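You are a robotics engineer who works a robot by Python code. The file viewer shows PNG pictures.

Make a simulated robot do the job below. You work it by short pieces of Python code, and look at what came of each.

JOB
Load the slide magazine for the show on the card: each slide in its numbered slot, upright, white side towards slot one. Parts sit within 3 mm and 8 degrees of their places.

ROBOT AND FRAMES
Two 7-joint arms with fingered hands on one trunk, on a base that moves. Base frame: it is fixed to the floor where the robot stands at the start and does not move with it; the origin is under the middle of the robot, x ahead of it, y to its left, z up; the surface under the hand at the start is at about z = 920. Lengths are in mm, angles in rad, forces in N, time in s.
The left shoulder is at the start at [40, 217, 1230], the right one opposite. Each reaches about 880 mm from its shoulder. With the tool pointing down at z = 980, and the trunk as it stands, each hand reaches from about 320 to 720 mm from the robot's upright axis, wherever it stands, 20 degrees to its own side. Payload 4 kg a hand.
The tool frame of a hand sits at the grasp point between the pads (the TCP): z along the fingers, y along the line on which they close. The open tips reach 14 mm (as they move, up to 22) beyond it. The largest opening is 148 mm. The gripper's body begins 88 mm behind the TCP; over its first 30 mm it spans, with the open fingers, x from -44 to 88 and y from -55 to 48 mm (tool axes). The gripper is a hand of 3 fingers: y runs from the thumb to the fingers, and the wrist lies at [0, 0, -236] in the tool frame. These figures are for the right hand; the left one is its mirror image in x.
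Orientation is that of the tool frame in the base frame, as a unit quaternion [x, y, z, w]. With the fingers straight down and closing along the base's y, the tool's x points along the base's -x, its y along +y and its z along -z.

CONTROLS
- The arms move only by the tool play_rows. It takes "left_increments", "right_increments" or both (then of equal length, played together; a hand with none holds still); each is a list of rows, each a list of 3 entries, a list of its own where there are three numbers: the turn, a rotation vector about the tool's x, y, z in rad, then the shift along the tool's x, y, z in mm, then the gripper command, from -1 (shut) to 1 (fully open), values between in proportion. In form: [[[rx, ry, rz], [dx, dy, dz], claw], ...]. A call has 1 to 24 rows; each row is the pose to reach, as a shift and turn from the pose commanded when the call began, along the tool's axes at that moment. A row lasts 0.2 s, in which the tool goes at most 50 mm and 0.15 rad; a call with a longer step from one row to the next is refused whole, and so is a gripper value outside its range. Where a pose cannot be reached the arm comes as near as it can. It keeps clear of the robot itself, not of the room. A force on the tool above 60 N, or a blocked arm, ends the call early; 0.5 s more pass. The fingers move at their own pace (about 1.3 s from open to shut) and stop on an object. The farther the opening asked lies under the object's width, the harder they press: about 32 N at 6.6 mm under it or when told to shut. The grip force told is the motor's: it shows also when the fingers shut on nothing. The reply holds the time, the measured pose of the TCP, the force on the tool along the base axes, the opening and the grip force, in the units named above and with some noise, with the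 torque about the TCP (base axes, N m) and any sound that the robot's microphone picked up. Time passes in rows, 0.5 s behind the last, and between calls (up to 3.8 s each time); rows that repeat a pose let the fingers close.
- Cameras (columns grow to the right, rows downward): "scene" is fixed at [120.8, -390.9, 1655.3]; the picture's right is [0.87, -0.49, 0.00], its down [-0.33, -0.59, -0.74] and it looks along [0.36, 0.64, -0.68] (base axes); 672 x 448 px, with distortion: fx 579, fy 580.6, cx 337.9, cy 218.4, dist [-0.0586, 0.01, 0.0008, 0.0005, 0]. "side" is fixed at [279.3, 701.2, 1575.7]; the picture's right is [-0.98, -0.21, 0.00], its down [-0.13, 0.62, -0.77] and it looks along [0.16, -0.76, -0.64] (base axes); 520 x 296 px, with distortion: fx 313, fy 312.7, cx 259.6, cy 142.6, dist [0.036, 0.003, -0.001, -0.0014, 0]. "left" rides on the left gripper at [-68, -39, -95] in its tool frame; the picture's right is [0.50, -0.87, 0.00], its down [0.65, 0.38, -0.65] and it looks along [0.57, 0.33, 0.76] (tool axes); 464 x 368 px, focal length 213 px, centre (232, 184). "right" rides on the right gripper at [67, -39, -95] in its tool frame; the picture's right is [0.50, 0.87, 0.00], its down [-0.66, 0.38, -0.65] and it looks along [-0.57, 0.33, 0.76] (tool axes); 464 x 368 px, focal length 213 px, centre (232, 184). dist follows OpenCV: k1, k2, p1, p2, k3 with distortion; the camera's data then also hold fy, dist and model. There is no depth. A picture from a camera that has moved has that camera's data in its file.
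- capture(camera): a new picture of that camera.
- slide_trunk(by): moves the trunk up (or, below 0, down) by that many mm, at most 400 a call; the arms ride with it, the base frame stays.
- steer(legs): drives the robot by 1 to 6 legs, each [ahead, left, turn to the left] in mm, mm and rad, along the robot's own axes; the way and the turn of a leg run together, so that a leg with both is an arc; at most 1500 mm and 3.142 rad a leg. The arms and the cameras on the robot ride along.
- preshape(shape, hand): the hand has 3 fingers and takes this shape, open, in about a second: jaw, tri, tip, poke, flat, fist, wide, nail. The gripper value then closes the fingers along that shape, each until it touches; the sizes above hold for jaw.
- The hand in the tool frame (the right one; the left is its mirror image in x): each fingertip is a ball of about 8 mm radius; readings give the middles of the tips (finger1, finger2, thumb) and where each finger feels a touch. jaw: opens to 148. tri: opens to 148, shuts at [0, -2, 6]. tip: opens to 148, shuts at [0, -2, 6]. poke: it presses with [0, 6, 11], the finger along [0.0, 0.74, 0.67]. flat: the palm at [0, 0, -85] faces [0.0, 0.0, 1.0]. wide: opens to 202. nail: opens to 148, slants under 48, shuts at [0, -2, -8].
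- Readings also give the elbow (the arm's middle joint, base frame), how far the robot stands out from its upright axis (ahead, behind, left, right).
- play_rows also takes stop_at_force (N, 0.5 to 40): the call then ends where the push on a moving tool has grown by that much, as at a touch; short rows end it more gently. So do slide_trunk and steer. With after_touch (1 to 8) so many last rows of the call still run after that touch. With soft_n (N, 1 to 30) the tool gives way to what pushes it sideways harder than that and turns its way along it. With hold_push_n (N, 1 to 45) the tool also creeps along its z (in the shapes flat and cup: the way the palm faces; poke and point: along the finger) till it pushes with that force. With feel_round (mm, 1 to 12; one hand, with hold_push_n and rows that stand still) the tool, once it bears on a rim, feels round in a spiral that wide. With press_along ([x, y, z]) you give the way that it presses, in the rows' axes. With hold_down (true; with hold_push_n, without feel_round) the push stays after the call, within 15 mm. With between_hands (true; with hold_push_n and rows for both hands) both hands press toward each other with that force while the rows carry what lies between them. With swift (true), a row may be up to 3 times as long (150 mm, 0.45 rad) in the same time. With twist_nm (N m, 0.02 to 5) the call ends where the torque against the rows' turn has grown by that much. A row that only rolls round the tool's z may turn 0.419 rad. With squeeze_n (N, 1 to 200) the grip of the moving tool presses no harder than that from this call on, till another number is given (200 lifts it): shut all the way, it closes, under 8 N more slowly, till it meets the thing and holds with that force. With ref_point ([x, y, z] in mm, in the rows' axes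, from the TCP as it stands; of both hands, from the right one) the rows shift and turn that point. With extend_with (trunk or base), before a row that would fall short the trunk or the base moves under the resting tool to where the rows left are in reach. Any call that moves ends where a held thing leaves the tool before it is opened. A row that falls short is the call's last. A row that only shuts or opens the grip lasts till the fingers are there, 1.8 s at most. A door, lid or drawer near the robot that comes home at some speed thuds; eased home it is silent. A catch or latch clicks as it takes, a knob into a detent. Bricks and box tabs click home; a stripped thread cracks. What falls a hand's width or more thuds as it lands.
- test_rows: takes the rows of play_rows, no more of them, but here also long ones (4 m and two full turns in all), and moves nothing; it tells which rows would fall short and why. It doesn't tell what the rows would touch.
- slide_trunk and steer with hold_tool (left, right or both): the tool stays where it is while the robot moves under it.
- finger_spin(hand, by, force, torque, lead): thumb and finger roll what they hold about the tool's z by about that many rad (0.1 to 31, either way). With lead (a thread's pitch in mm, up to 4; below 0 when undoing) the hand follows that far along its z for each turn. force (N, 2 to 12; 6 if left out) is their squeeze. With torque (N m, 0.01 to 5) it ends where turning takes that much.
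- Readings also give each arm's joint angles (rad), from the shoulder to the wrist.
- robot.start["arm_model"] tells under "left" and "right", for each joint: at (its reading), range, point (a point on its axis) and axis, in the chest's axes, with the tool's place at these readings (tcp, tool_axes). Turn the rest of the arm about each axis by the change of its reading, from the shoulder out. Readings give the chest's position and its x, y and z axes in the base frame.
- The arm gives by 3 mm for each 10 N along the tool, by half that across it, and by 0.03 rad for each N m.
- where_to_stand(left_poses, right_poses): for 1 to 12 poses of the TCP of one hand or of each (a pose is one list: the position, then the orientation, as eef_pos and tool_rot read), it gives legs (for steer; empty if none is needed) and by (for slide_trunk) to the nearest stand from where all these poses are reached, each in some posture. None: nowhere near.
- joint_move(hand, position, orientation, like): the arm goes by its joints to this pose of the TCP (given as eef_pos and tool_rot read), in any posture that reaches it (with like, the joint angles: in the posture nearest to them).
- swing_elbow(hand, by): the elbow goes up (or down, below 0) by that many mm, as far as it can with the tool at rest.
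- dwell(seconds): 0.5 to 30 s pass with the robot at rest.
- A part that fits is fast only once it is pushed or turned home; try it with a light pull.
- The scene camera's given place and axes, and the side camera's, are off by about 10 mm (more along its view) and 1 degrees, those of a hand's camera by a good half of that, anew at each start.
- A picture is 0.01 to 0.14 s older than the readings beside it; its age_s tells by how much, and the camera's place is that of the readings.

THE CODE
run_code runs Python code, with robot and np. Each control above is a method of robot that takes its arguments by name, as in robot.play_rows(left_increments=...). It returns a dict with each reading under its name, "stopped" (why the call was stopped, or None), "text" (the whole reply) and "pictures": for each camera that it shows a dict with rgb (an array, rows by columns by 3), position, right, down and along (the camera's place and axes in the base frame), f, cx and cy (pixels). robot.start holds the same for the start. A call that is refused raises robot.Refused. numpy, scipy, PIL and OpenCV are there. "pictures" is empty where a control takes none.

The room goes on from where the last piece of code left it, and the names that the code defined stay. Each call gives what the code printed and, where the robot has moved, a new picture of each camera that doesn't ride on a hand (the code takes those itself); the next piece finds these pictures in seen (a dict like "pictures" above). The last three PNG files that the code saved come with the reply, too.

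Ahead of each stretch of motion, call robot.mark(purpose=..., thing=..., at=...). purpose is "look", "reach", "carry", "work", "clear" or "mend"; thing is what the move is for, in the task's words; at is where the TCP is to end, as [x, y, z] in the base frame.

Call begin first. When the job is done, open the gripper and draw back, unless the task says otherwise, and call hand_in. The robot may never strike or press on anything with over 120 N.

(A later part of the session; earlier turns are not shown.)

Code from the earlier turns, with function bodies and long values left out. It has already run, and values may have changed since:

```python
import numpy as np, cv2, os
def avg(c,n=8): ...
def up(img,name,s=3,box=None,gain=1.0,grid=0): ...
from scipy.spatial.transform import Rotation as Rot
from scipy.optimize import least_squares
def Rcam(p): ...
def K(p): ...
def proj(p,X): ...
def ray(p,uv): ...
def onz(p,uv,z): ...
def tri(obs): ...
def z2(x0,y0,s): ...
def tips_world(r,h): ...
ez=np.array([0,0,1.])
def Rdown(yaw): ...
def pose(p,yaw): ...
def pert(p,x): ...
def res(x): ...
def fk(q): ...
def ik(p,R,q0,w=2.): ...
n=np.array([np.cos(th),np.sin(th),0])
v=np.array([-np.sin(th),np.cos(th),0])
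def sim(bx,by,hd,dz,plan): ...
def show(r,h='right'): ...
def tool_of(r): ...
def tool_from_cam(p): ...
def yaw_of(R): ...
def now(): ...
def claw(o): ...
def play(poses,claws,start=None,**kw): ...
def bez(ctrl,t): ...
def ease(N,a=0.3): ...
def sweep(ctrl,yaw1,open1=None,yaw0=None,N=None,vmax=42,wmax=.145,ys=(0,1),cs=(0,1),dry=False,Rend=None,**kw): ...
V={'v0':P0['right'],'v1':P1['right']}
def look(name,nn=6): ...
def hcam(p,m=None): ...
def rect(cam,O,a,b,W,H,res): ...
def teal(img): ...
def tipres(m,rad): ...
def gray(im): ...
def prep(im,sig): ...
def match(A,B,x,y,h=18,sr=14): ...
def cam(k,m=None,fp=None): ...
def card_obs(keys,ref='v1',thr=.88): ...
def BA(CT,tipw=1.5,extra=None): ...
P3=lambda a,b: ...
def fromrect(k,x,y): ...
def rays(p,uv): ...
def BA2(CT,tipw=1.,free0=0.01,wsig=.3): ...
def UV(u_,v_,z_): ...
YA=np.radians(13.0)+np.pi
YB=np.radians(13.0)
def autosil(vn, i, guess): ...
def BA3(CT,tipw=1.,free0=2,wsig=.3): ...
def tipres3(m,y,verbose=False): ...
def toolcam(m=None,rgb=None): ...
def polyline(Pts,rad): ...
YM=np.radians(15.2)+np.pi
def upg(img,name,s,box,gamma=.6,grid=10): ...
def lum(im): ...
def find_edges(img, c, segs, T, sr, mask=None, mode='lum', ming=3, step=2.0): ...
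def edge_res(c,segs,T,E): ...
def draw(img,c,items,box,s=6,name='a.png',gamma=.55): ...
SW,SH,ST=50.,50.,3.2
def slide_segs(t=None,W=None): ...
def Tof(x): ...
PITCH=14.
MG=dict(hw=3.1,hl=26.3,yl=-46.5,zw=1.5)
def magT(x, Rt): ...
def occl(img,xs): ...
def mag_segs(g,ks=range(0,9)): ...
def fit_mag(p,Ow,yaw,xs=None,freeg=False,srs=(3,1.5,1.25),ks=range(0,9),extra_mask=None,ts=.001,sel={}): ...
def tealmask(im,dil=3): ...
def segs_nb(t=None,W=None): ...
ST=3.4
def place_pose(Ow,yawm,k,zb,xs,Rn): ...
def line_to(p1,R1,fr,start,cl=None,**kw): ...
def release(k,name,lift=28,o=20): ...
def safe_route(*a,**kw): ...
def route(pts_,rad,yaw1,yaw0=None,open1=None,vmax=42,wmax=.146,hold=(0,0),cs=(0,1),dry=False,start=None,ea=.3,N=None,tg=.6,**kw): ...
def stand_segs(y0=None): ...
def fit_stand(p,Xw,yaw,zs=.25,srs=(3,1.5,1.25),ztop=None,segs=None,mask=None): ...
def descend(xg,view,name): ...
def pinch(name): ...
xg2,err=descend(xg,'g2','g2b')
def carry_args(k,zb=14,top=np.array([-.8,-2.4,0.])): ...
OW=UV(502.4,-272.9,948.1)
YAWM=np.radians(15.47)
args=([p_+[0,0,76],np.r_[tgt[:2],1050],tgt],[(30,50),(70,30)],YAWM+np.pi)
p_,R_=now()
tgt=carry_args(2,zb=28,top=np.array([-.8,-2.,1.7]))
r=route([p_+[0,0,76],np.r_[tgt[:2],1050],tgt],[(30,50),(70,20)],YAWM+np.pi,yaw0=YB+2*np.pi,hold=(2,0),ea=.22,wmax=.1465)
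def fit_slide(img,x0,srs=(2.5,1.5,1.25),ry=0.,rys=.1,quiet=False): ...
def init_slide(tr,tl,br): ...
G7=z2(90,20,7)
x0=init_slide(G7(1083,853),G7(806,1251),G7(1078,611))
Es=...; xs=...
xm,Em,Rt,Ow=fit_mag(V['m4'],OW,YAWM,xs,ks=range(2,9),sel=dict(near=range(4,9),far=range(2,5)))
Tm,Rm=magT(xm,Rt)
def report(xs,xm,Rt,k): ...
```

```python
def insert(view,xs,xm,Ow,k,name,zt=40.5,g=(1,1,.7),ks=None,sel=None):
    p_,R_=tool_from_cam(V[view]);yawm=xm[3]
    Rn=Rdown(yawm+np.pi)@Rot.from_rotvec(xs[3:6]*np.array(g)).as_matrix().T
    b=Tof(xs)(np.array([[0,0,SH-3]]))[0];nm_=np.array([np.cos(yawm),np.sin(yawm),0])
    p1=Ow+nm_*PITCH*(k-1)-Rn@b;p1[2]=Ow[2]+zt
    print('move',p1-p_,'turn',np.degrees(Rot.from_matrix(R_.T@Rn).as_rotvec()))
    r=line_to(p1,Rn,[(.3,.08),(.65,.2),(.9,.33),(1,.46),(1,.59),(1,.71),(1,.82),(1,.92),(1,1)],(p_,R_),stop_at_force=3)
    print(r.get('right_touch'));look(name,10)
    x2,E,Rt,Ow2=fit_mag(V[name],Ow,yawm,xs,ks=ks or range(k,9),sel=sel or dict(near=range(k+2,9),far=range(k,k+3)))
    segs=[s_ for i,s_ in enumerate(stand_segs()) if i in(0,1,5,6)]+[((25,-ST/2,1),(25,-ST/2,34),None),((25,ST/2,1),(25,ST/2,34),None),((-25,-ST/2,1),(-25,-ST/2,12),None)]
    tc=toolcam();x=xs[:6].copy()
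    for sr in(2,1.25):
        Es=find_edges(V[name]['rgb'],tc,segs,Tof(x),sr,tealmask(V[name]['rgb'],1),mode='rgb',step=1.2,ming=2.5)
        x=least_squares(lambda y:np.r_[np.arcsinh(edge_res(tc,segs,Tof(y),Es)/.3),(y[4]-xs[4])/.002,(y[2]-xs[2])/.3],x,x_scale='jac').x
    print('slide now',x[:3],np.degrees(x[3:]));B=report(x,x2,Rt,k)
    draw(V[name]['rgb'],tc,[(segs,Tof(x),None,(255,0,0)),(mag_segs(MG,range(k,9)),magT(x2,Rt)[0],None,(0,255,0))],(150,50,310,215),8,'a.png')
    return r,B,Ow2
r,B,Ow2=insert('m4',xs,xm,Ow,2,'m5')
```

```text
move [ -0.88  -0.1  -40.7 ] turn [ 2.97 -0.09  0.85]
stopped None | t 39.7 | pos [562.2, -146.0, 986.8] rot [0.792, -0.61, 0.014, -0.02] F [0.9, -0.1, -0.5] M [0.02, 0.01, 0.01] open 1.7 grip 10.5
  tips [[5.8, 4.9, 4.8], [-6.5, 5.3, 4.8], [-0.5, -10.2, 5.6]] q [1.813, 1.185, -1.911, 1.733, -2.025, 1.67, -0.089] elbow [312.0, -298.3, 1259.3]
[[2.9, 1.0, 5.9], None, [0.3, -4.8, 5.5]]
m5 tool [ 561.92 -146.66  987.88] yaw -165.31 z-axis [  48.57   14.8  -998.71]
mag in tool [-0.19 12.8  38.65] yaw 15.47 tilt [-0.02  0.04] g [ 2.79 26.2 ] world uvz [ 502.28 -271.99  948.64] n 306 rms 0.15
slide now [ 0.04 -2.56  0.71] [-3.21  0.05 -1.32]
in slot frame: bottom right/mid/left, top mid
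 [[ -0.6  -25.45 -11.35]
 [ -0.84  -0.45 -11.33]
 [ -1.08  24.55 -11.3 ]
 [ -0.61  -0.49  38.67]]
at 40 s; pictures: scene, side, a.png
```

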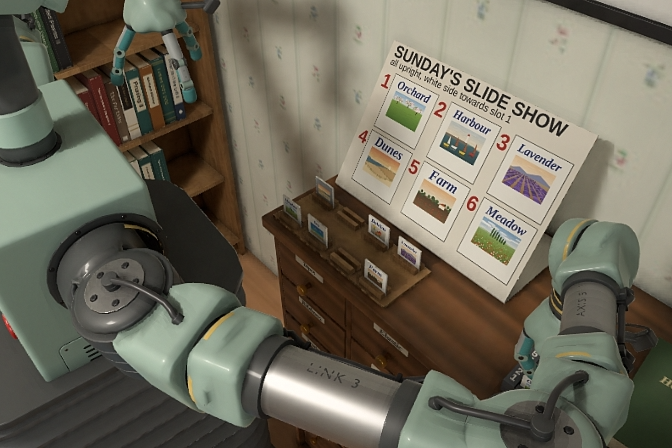

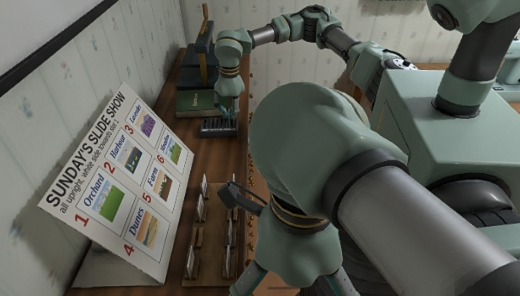

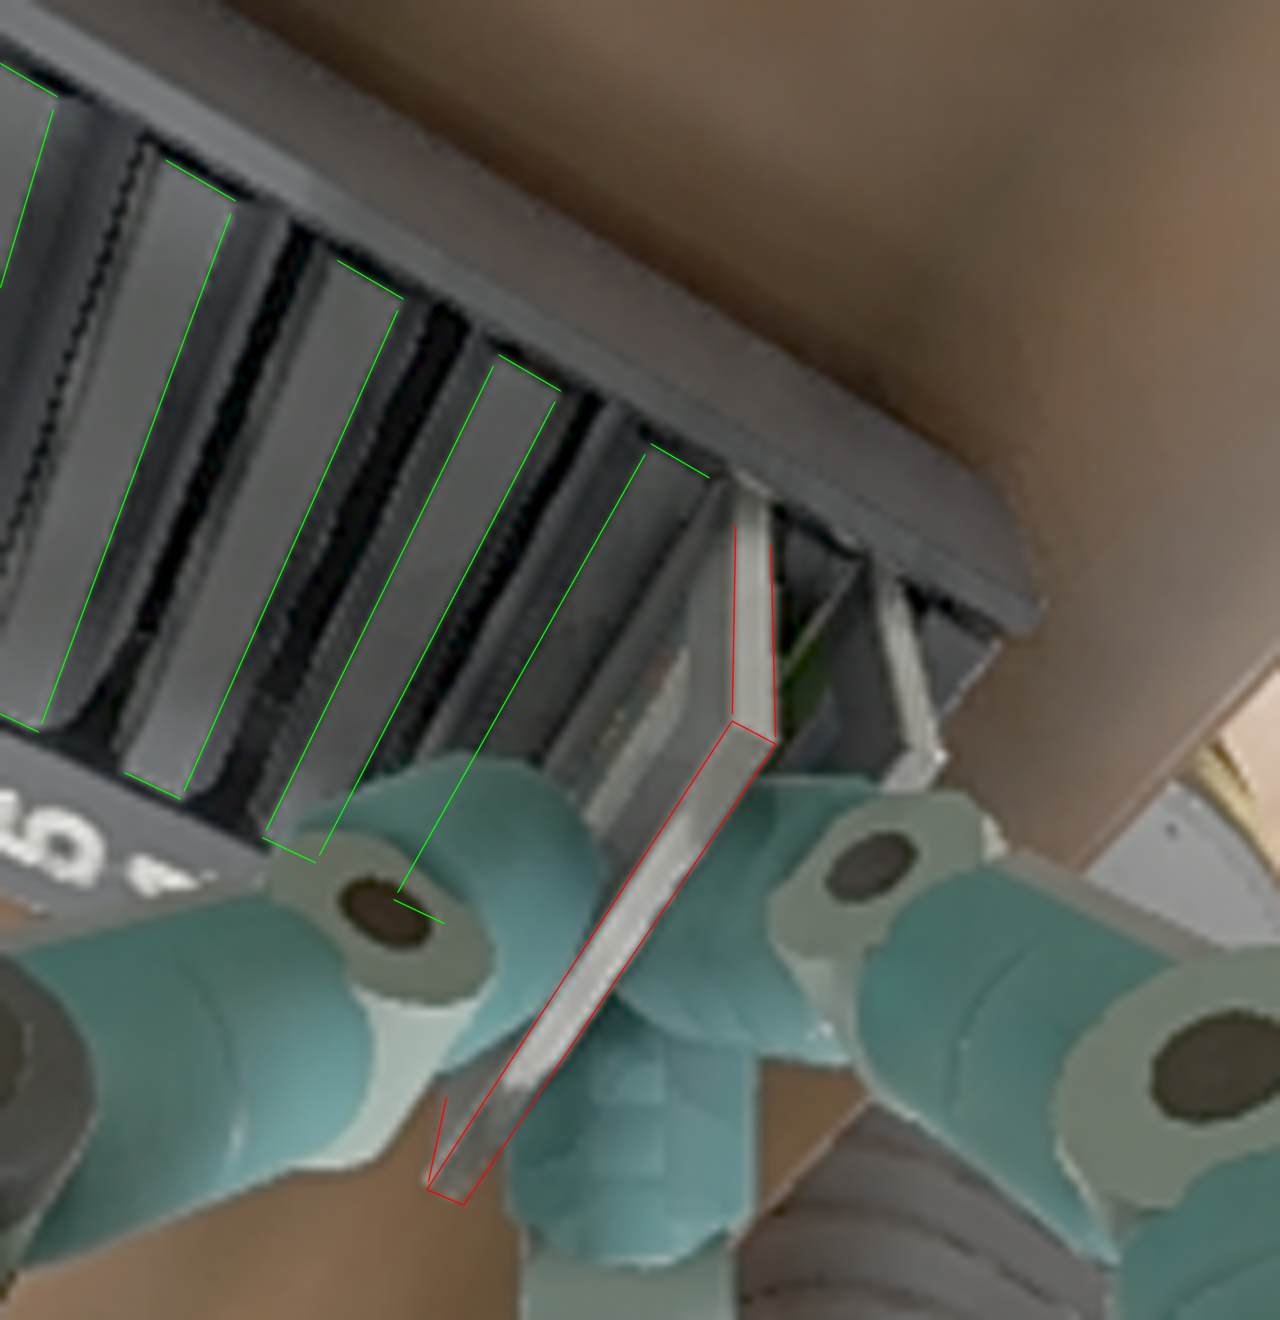

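```python
r=release(2,'Harbour',o=14)
print([l for l in r['text'].split('\n') if 'sound' in l or 'heard' in l])
look('r2',10)
TOPS=[s_ for i,s_ in enumerate(stand_segs()) if i in(0,1,5,6)]
def check(view,ks,k):
    xm_,_,Rt,Ow_=fit_mag(V[view],OW,YAWM,None,ks=range(k+1,9),sel=dict(near=range(k+2,9),far=range(k+1,k+3)))
    nm_=np.array([np.cos(xm_[3]),np.sin(xm_[3]),0]);vm=np.cross(ez,nm_);it=[]
    for j in ks:
        c=Ow_+nm_*PITCH*(j-1);segs=TOPS+[((25,-ST/2,1),(25,-ST/2,22),None),((25,ST/2,1),(25,ST/2,22),None)]
        x,E,T=fit_stand(V[view],c,xm_[3]+np.pi,3,ztop=Ow_[2]+25.3,segs=segs,srs=(2,1.5,1.25));d=x[:3]-c
        print('  slot',j,'top offset along/across/up',np.array([d@nm_,d@vm,d[2]]));it.append((segs,T,E,(255,0,0)))
    draw(V[view]['rgb'],toolcam(),it,(150,50,330,215),7,'a.png')
check('r2',[1,2],2)
```

```text
stopped None | t 41.6 | pos [561.6, -145.8, 1014.8] rot [0.792, -0.61, 0.014, -0.02] F [0.7, -0.4, -1.1] M [-0.02, -0.01, -0.01] open 15.9 grip 0.0
  tips [[13.0, 7.4, 5.9], [-13.0, 7.9, 5.2], [0.0, -15.4, 5.8]] q [1.873, 1.182, -1.904, 1.728, -2.026, 1.747, -0.129] elbow [314.6, -295.5, 1268.8]
[]
r2 tool [ 562.49 -146.52 1015.25] yaw -165.3 z-axis [  49.44   13.21 -998.69]
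mag in tool [ 0.32 15.11 65.72] yaw 15.34 tilt [-0.03 -0.01] g [ 2.81 26.19] world uvz [ 501.99 -272.58  948.84] n 255 rms 0.14
stand: in tool [-0.08 13.67 40.66] world uvz [ 502.13 -272.18  973.94] yaw 195.43 lean [-0.39  0.01] n 77 rms 0.12
  slot 1 top offset along/across/up [ 0.16  0.39 25.1 ]
stand: in tool [ 1.18 -1.3  35.53] world uvz [ 516.84 -273.08  979.83] yaw 195.31 lean [0.13 0.  ] n 97 rms 0.11
  slot 2 top offset along/across/up [ 0.83 -1.03 30.99]
at 42 s; pictures: scene, side, a.png
```

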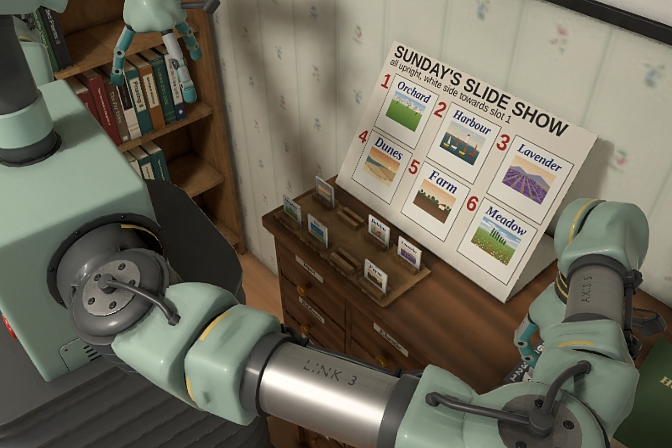

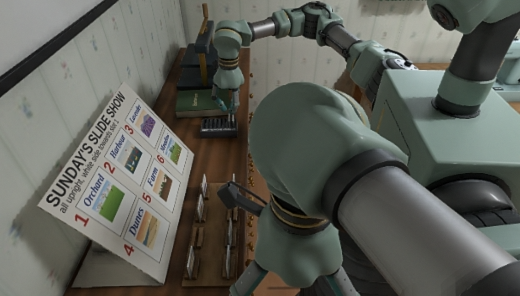

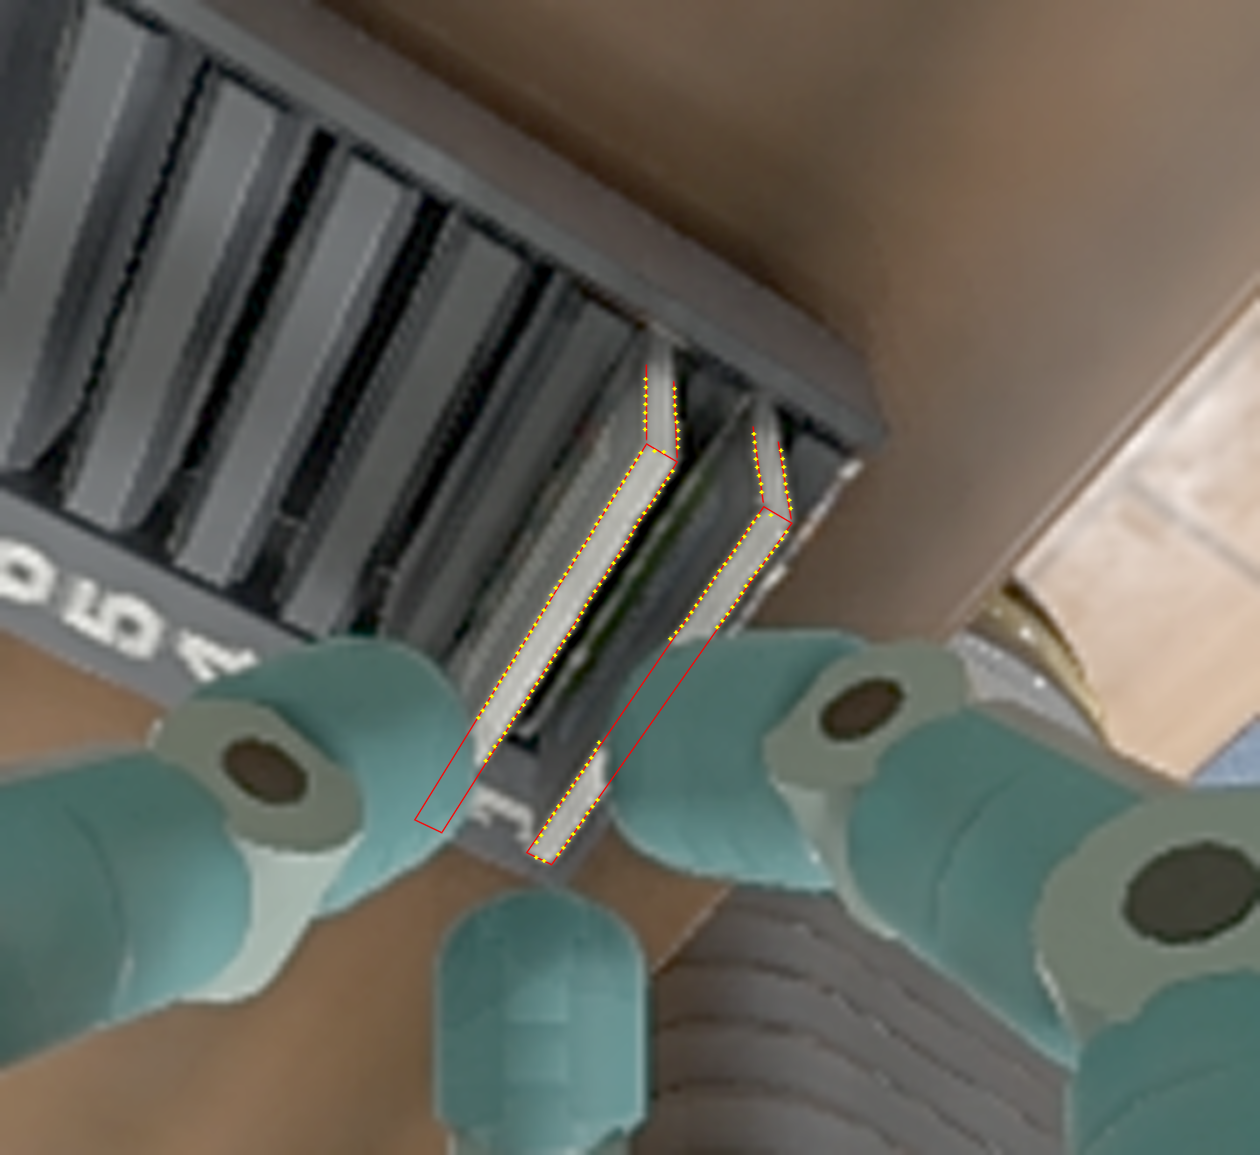

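```python
def tg_now():
    p_,R_=now();e=np.linalg.norm(Rot.from_matrix(R_@Rdown(yaw_of(R_)).T).as_rotvec());return 1-min(.4,.002/max(e,1e-6))
def reach(name,u_,v_,rev,view):
    p_,R_=now();sg=1 if rev else -1;tgt=UV(u_+sg*2.9,v_,1004)
    robot.mark(purpose='reach',thing='slide '+name,at=(tgt-29*ez).tolist())
    zt=1026;mid=p_+(tgt-p_)*.12;mid[2]=zt
    r=route([mid,np.r_[tgt[:2],zt],tgt],[(25,40),(90,22)],(YB+2*np.pi if rev else YA),yaw0=YM,open1=40,cs=(.1,.6),ea=.2 if rev else .3,hold=(0,1),tg=tg_now())
    look(view,8)
    fit_stand(V[view],UV(u_,v_,0),YB if rev else YA,10)
    xg,E,T=fit_stand(V[view],UV(u_,v_,0),YB if rev else YA,.4)
    draw(V[view]['rgb'],toolcam(),[(stand_segs(),T,E,(255,0,0))],(160,70,300,215),8,'b.png',.7)
    return xg
xg=reach('Lavender',569.0,30,False,'g3')
Ps=avg('scene',8);up(Ps['rgb'],'s.png',10,(490,320,610,430),1.5,10)
```

```text
stopped None | t 44.9 | pos [545.5, 158.8, 1002.0] rot [0.782, -0.623, 0.001, -0.001] F [0.6, 0.2, -0.1] M [-0.02, -0.01, 0.0] open 40.8 grip 0.1
  tips [[23.6, 13.6, 5.8], [-23.3, 13.9, 6.0], [-0.5, -28.0, 6.1]] q [1.721, 0.527, -1.759, 1.761, -1.997, 1.724, 0.604] elbow [453.4, -106.7, 1275.6]
g3 tool [ 546.54  156.68 1003.36] yaw -167.18 z-axis [   3.45   -1.07 -999.99]
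stand: in tool [-1.22 -0.65 29.35] world uvz [568.68  27.91 974.  ] yaw 192.93 lean [0.19 0.03] n 156 rms 0.19
stand: in tool [-1.02 -0.8  28.84] world uvz [568.82  27.71 974.51] yaw 192.99 lean [0.12 0.04] n 157 rms 0.19
at 45 s; pictures: scene, side, b.png, s.png
```

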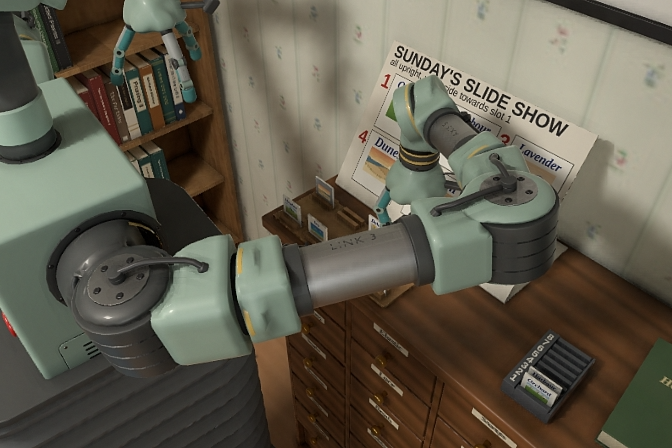

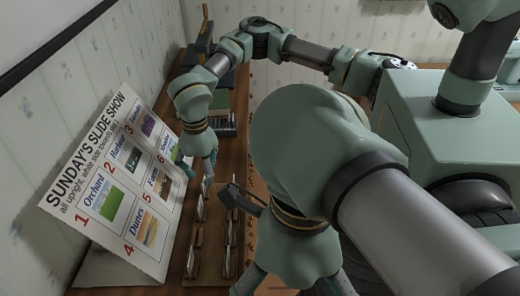

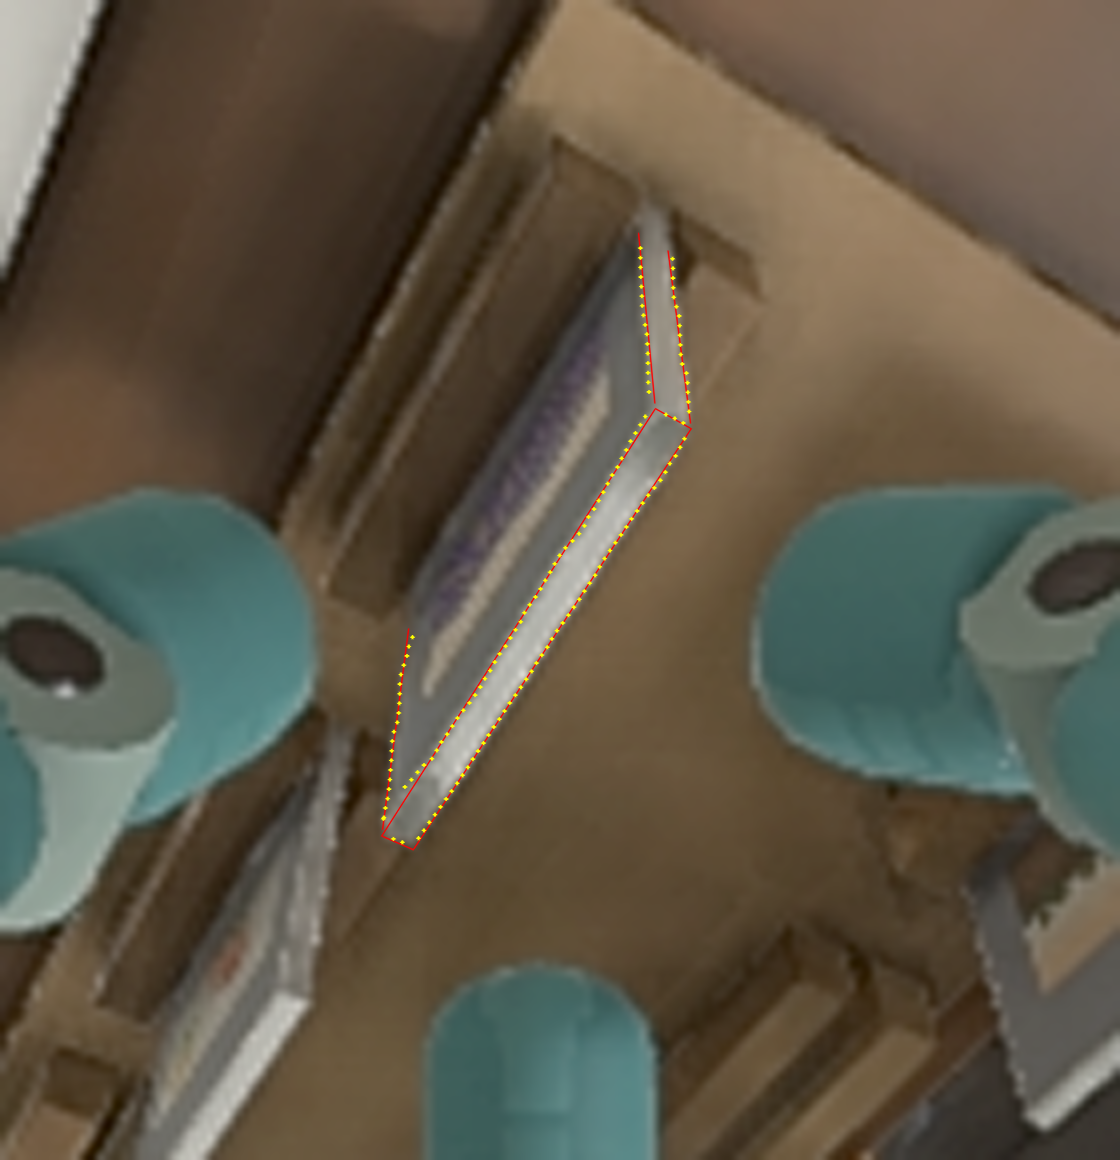

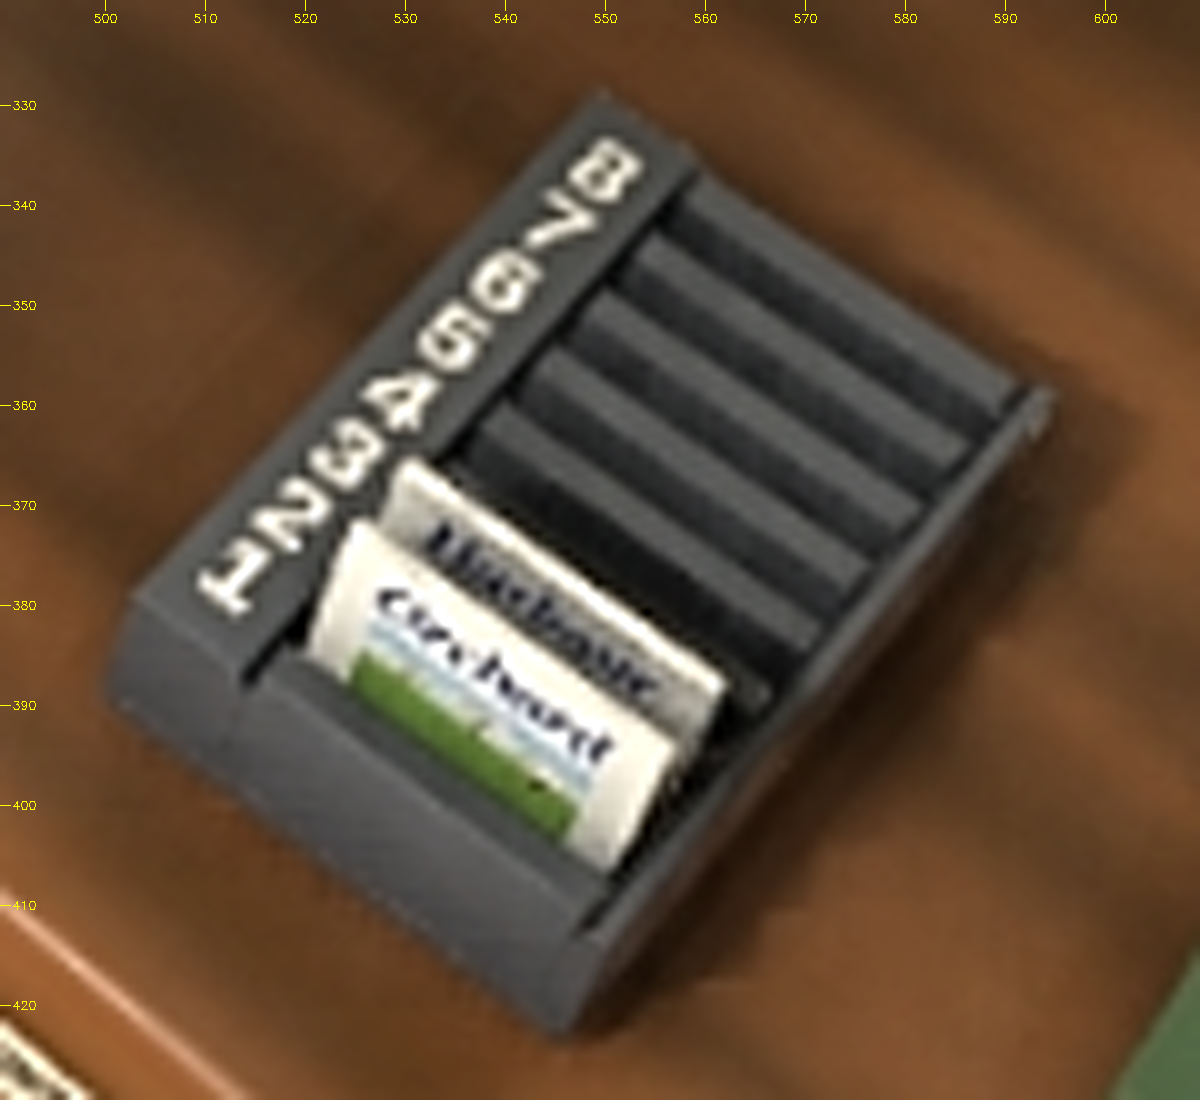

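```python
WANT=np.array([-.6,-2.5,-.2])
def grasp(xg,view):
    xg2,err=descend(xg,view,view+'b');print('err',err)
    if not(abs(err[0])<3 and abs(err[1])<1.7 and -2<err[2]<2):
        upg(V[view+'b']['rgb'],'b.png',8,(160,85,300,230),.7);return None
    r=pinch(view+'c');x,E,T=fit_stand(V[view+'c'],xg2[:3],xg2[3],3);pt,Rt=tool_from_cam(V[view+'c']);top=Rt.T@(x[:3]-pt)
    upg(V[view+'c']['rgb'],'b.png',8,(160,85,300,230),.7)
    if r['right_finger_force']<7 or top[2]>2.6: return None
    return top
def carry(name,k,top,rev,view):
    p_,R_=now();tgt=carry_args(k,zb=28,top=np.array([top[0],-2.,top[2]]))
    robot.mark(purpose='carry',thing='slide %s to slot %d'%(name,k),at=(tgt-37*ez).tolist())
    r=route([p_+[0,0,76],np.r_[tgt[:2],1050],tgt],[(30,50),(70,20)],YAWM+np.pi,yaw0=YB+2*np.pi if rev else YA,hold=(2,0),ea=.22 if rev else .3,wmax=.1465,vmax=38)
    print(r.get('right_touch'));look(view,12)
    best=None
    for rx in np.radians([-5,-2.5,0,2.5]):
        x_,E_=fit_slide(V[view]['rgb'],np.r_[top[0],-2.5,top[2]-.5,rx,0,0],rys=.003,quiet=True)
        e=edge_res(toolcam(),slide_segs(x_[6]),Tof(x_),E_);sc_=(np.abs(e)<.5).sum()
        if best is None or sc_>best[0]: best=(sc_,x_)
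    fit_slide(V[view]['rgb'],best[1],srs=(1.25,),rys=.1)
    xs,Es=fit_slide(V[view]['rgb'],best[1],srs=(1.25,),rys=.002)
    sel=dict(near=range(min(k+2,7),9),far=range(k,min(k+3,8)))
    xm,Em,Rt,Ow=fit_mag(V[view],OW,YAWM,xs,ks=range(k,9),sel=sel);report(xs,xm,Rt,k)
    draw(V[view]['rgb'],toolcam(),[(slide_segs(),Tof(xs),Es,(255,0,0)),(mag_segs(dict(MG,**sel),range(k,9)),magT(xm,Rt)[0],Em,(0,255,0))],(140,30,290,210),8)
    return xs,xm,Ow
top=grasp(xg,'g3')
if top is not None: xs,xm,Ow=carry('Lavender',3,top,False,'m6')
```

```text
move [ -1.65  -0.01 -29.04]
stopped None | t 46.2 | pos [543.1, 160.1, 974.3] rot [0.782, -0.623, 0.001, -0.001] F [0.5, -1.2, -0.1] M [0.0, 0.04, 0.0] open 31.1 grip 0.1
  tips [[21.4, 11.1, 6.2], [-19.8, 11.5, 6.3], [0.0, -23.3, 5.1]] q [1.67, 0.525, -1.772, 1.768, -2.032, 1.682, 0.635] elbow [454.7, -105.4, 1257.7]
g3b tool [544.02 157.71 975.02] yaw -167.11 z-axis [   2.83   -2.33 -999.99]
stand: in tool [-0.68 -2.85  1.16] world uvz [568.57  28.98 973.86] yaw 192.98 lean [0.08 0.09] n 190 rms 0.2
err [-0.08 -0.35  1.36]
stopped None | t 47.9 | pos [543.4, 160.1, 974.1] rot [0.782, -0.623, 0.001, -0.001] F [-0.1, 0.0, 1.3] M [0.02, -0.01, 0.04] open 2.0 grip 10.2
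  tips [[5.5, 4.7, 6.3], [-7.7, 4.8, 6.4], [-0.4, -11.0, 5.7]] q [1.67, 0.525, -1.772, 1.766, -2.032, 1.682, 0.635] elbow [454.7, -105.4, 1257.7]
touch [[4.0, -0.4, 5.5], [-5.4, 1.1, 6.0], [0.4, -5.5, 6.3]]
g3c tool [544.3  157.71 974.93] yaw -167.1 z-axis [   2.71   -2.25 -999.99]
stand: in tool [-0.9  -2.8   0.85] world uvz [568.78  29.13 974.08] yaw 194.0 lean [-0.3   0.02] n 125 rms 0.26
stopped None | t 51.8 | pos [577.2, -142.8, 1027.0] rot [0.797, -0.604, -0.002, 0.0] F [0.3, -0.4, -0.3] M [-0.02, -0.02, -0.04] open 1.2 grip 10.2
  tips [[5.3, 4.3, 4.7], [-4.9, 5.4, 4.9], [0.3, -10.1, 5.5]] q [1.897, 1.107, -1.934, 1.621, -1.991, 1.803, -0.211] elbow [329.0, -281.5, 1284.3]
[None, None, [0.6, -4.8, 5.8]]
m6 tool [ 575.81 -143.52 1025.99] yaw -164.42 z-axis [   -1.25     2.24 -1000.  ]
slide top [-0.48 -2.5  -0.17] rot deg [-2.4   1.21 -1.44] bottom [ 0.61 -0.41 49.77] n [53 48 26 25 23  7  3  1  4] cost 59.2
slide top [-0.59 -2.38  0.18] rot deg [-2.4   0.21 -1.07] bottom [-0.38 -0.28 50.13] n [53 48 26 25 23  7  3  1  4] cost 70.4
mag in tool [-0.08 25.93 78.59] yaw 15.45 tilt [-0.02  0.01] g [ 2.78 26.19] world uvz [ 501.38 -272.89  947.42] n 240 rms 0.13
in slot frame: bottom right/mid/left, top mid
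 [[ -1.25 -24.71  28.46]
 [ -1.78   0.28  28.45]
 [ -2.3   25.28  28.44]
 [  0.34   0.35  78.4 ]]
at 52 s; pictures: scene, side, b.png, a.png
```

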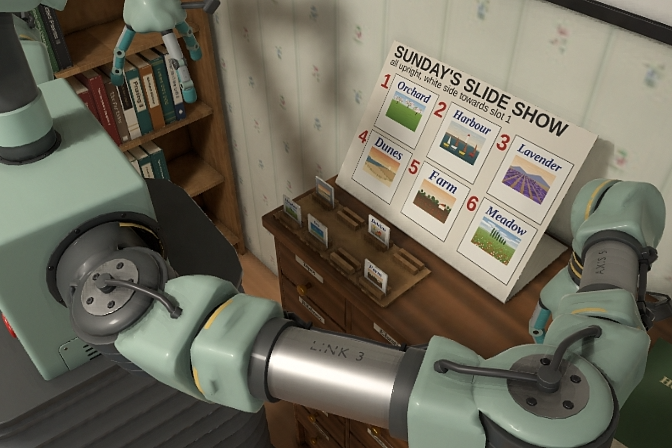

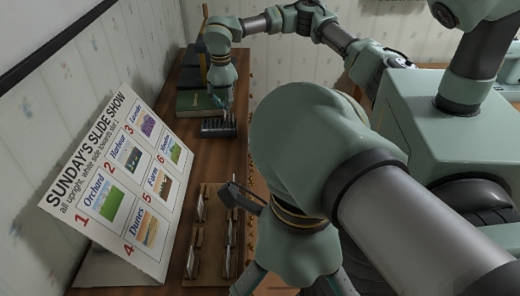

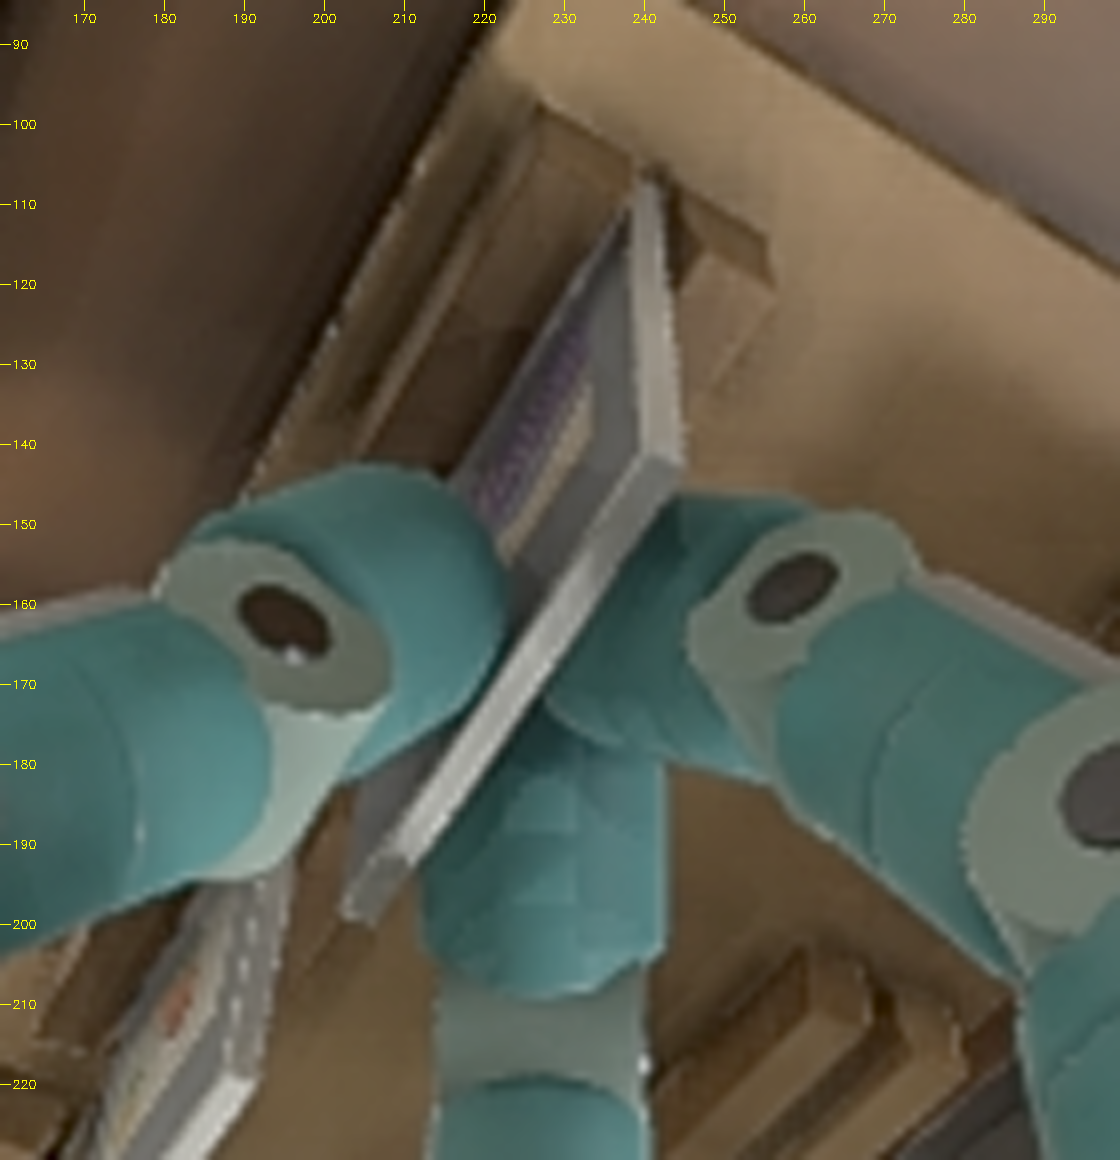

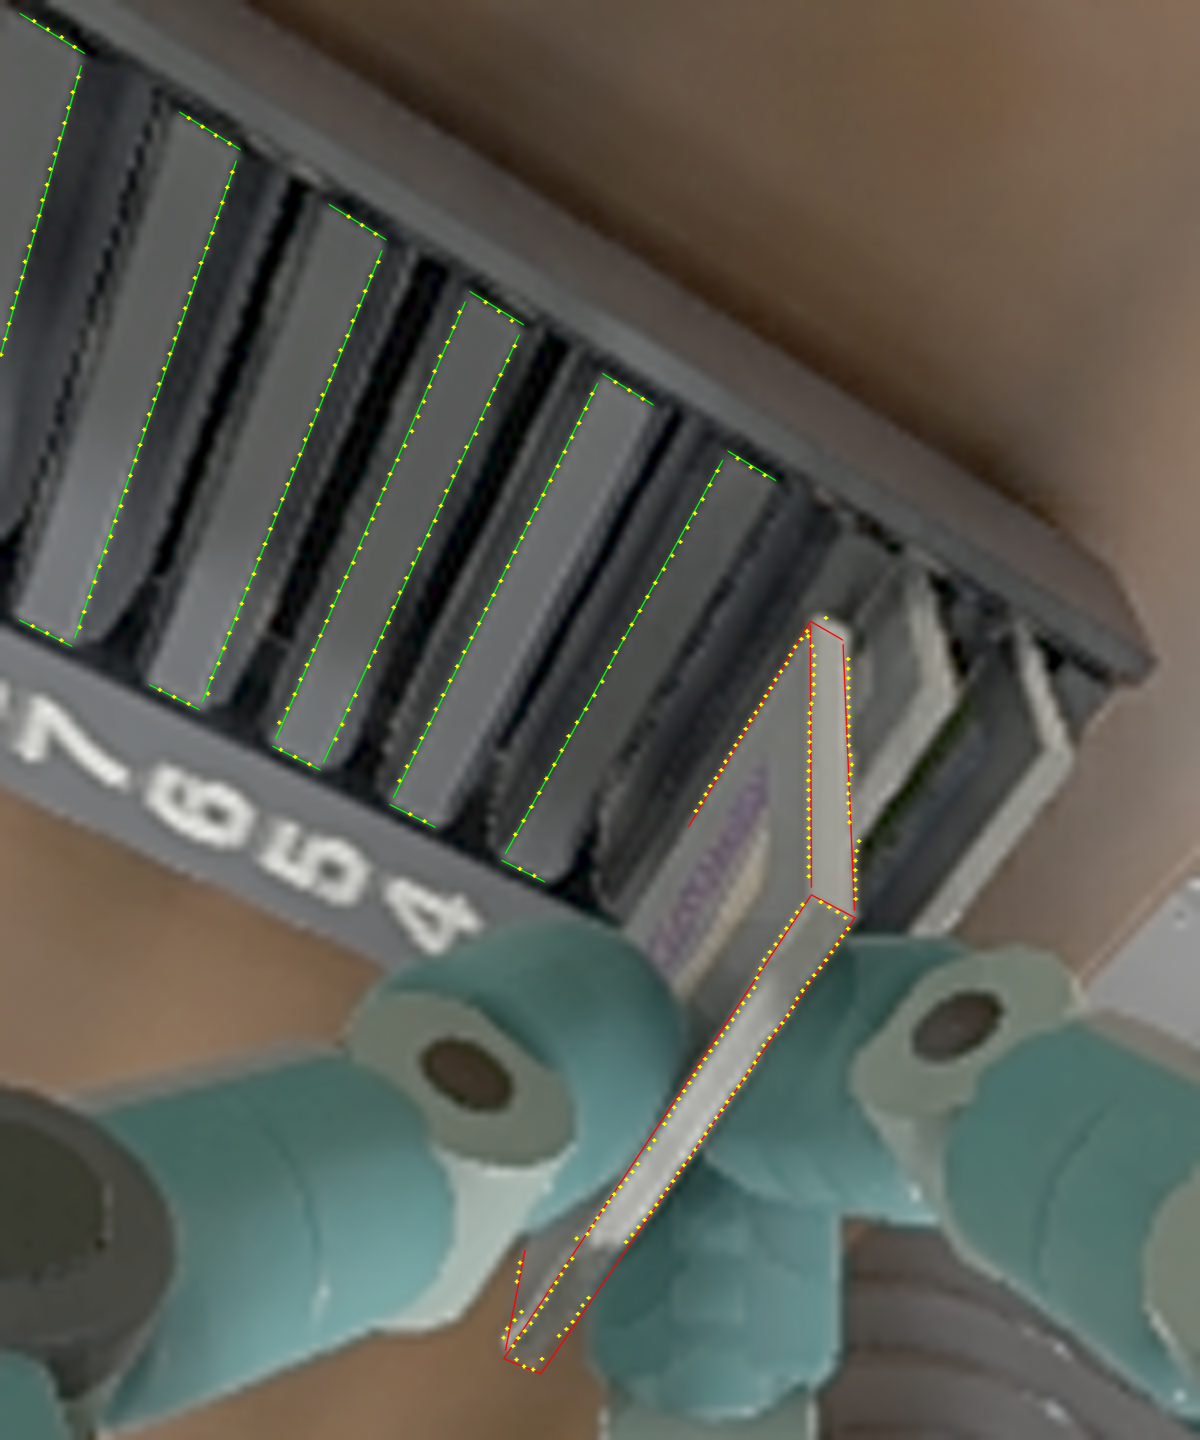

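```python
def insert_release(view,xs,xm,Ow,k,name,zt=41.):
    sel=dict(near=range(min(k+2,7),9),far=range(k,min(k+3,8)))
    r,B,Ow2=insert(view,xs,xm,Ow,k,view+'i',zt=zt,sel=sel)
    ok=r['stopped'] is None and B[1,2]<-7 and np.abs(B[:3,0]).max()<2.2 and abs(B[1,1])<2 and np.linalg.norm(r['right_contact_force'])<3.5
    print('ok',ok)
    if ok:
        os.replace('a.png','c.png');r=release(k,name,o=14);look(view+'r',10);upg(V[view+'r']['rgb'],'a.png',6,(150,50,340,215),.6)
    return ok
ok=insert_release('m6',xs,xm,Ow,3,'Lavender')
```

```text
move [ -0.26  -0.42 -37.57] turn [ 2.44 -0.07  0.88]
stopped None | t 54.1 | pos [575.7, -142.8, 989.1] rot [0.793, -0.609, 0.009, -0.016] F [0.3, 0.5, -0.2] M [-0.02, 0.03, -0.01] open 1.2 grip 9.8
  tips [[5.3, 4.3, 4.7], [-4.8, 4.3, 5.2], [0.3, -10.1, 5.5]] q [1.803, 1.14, -1.909, 1.662, -2.002, 1.674, -0.126] elbow [323.9, -290.8, 1263.0]
[None, None, [-0.7, -5.5, 4.8]]
m6i tool [ 576.62 -144.64  990.4 ] yaw -165.06 z-axis [  33.42   12.34 -999.37]
mag in tool [-0.45 26.75 40.23] yaw 15.37 tilt [-0.01  0.04] g [ 2.8 26.2] world uvz [ 502.56 -273.55  949.25] n 257 rms 0.14
slide now [-0.73 -2.38  0.49] [-2.7   0.29 -0.58]
in slot frame: bottom right/mid/left, top mid
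 [[ -0.8  -25.15  -9.19]
 [ -0.87  -0.15  -9.23]
 [ -0.93  24.85  -9.27]
 [ -0.32  -0.06  40.77]]
ok True
stopped None | t 56.3 | pos [575.7, -142.7, 1017.6] rot [0.793, -0.609, 0.009, -0.016] F [-0.2, 0.1, -0.1] M [-0.01, -0.01, -0.03] open 14.0 grip 0.1
  tips [[13.7, 8.0, 5.9], [-12.6, 8.5, 6.4], [0.2, -14.3, 5.9]] q [1.862, 1.138, -1.906, 1.66, -2.005, 1.749, -0.162] elbow [323.1, -289.0, 1273.8]
m6r tool [ 577.49 -143.3  1016.43] yaw -165.04 z-axis [  35.43   12.94 -999.29]
at 56 s; pictures: scene, side, c.png, a.png
```

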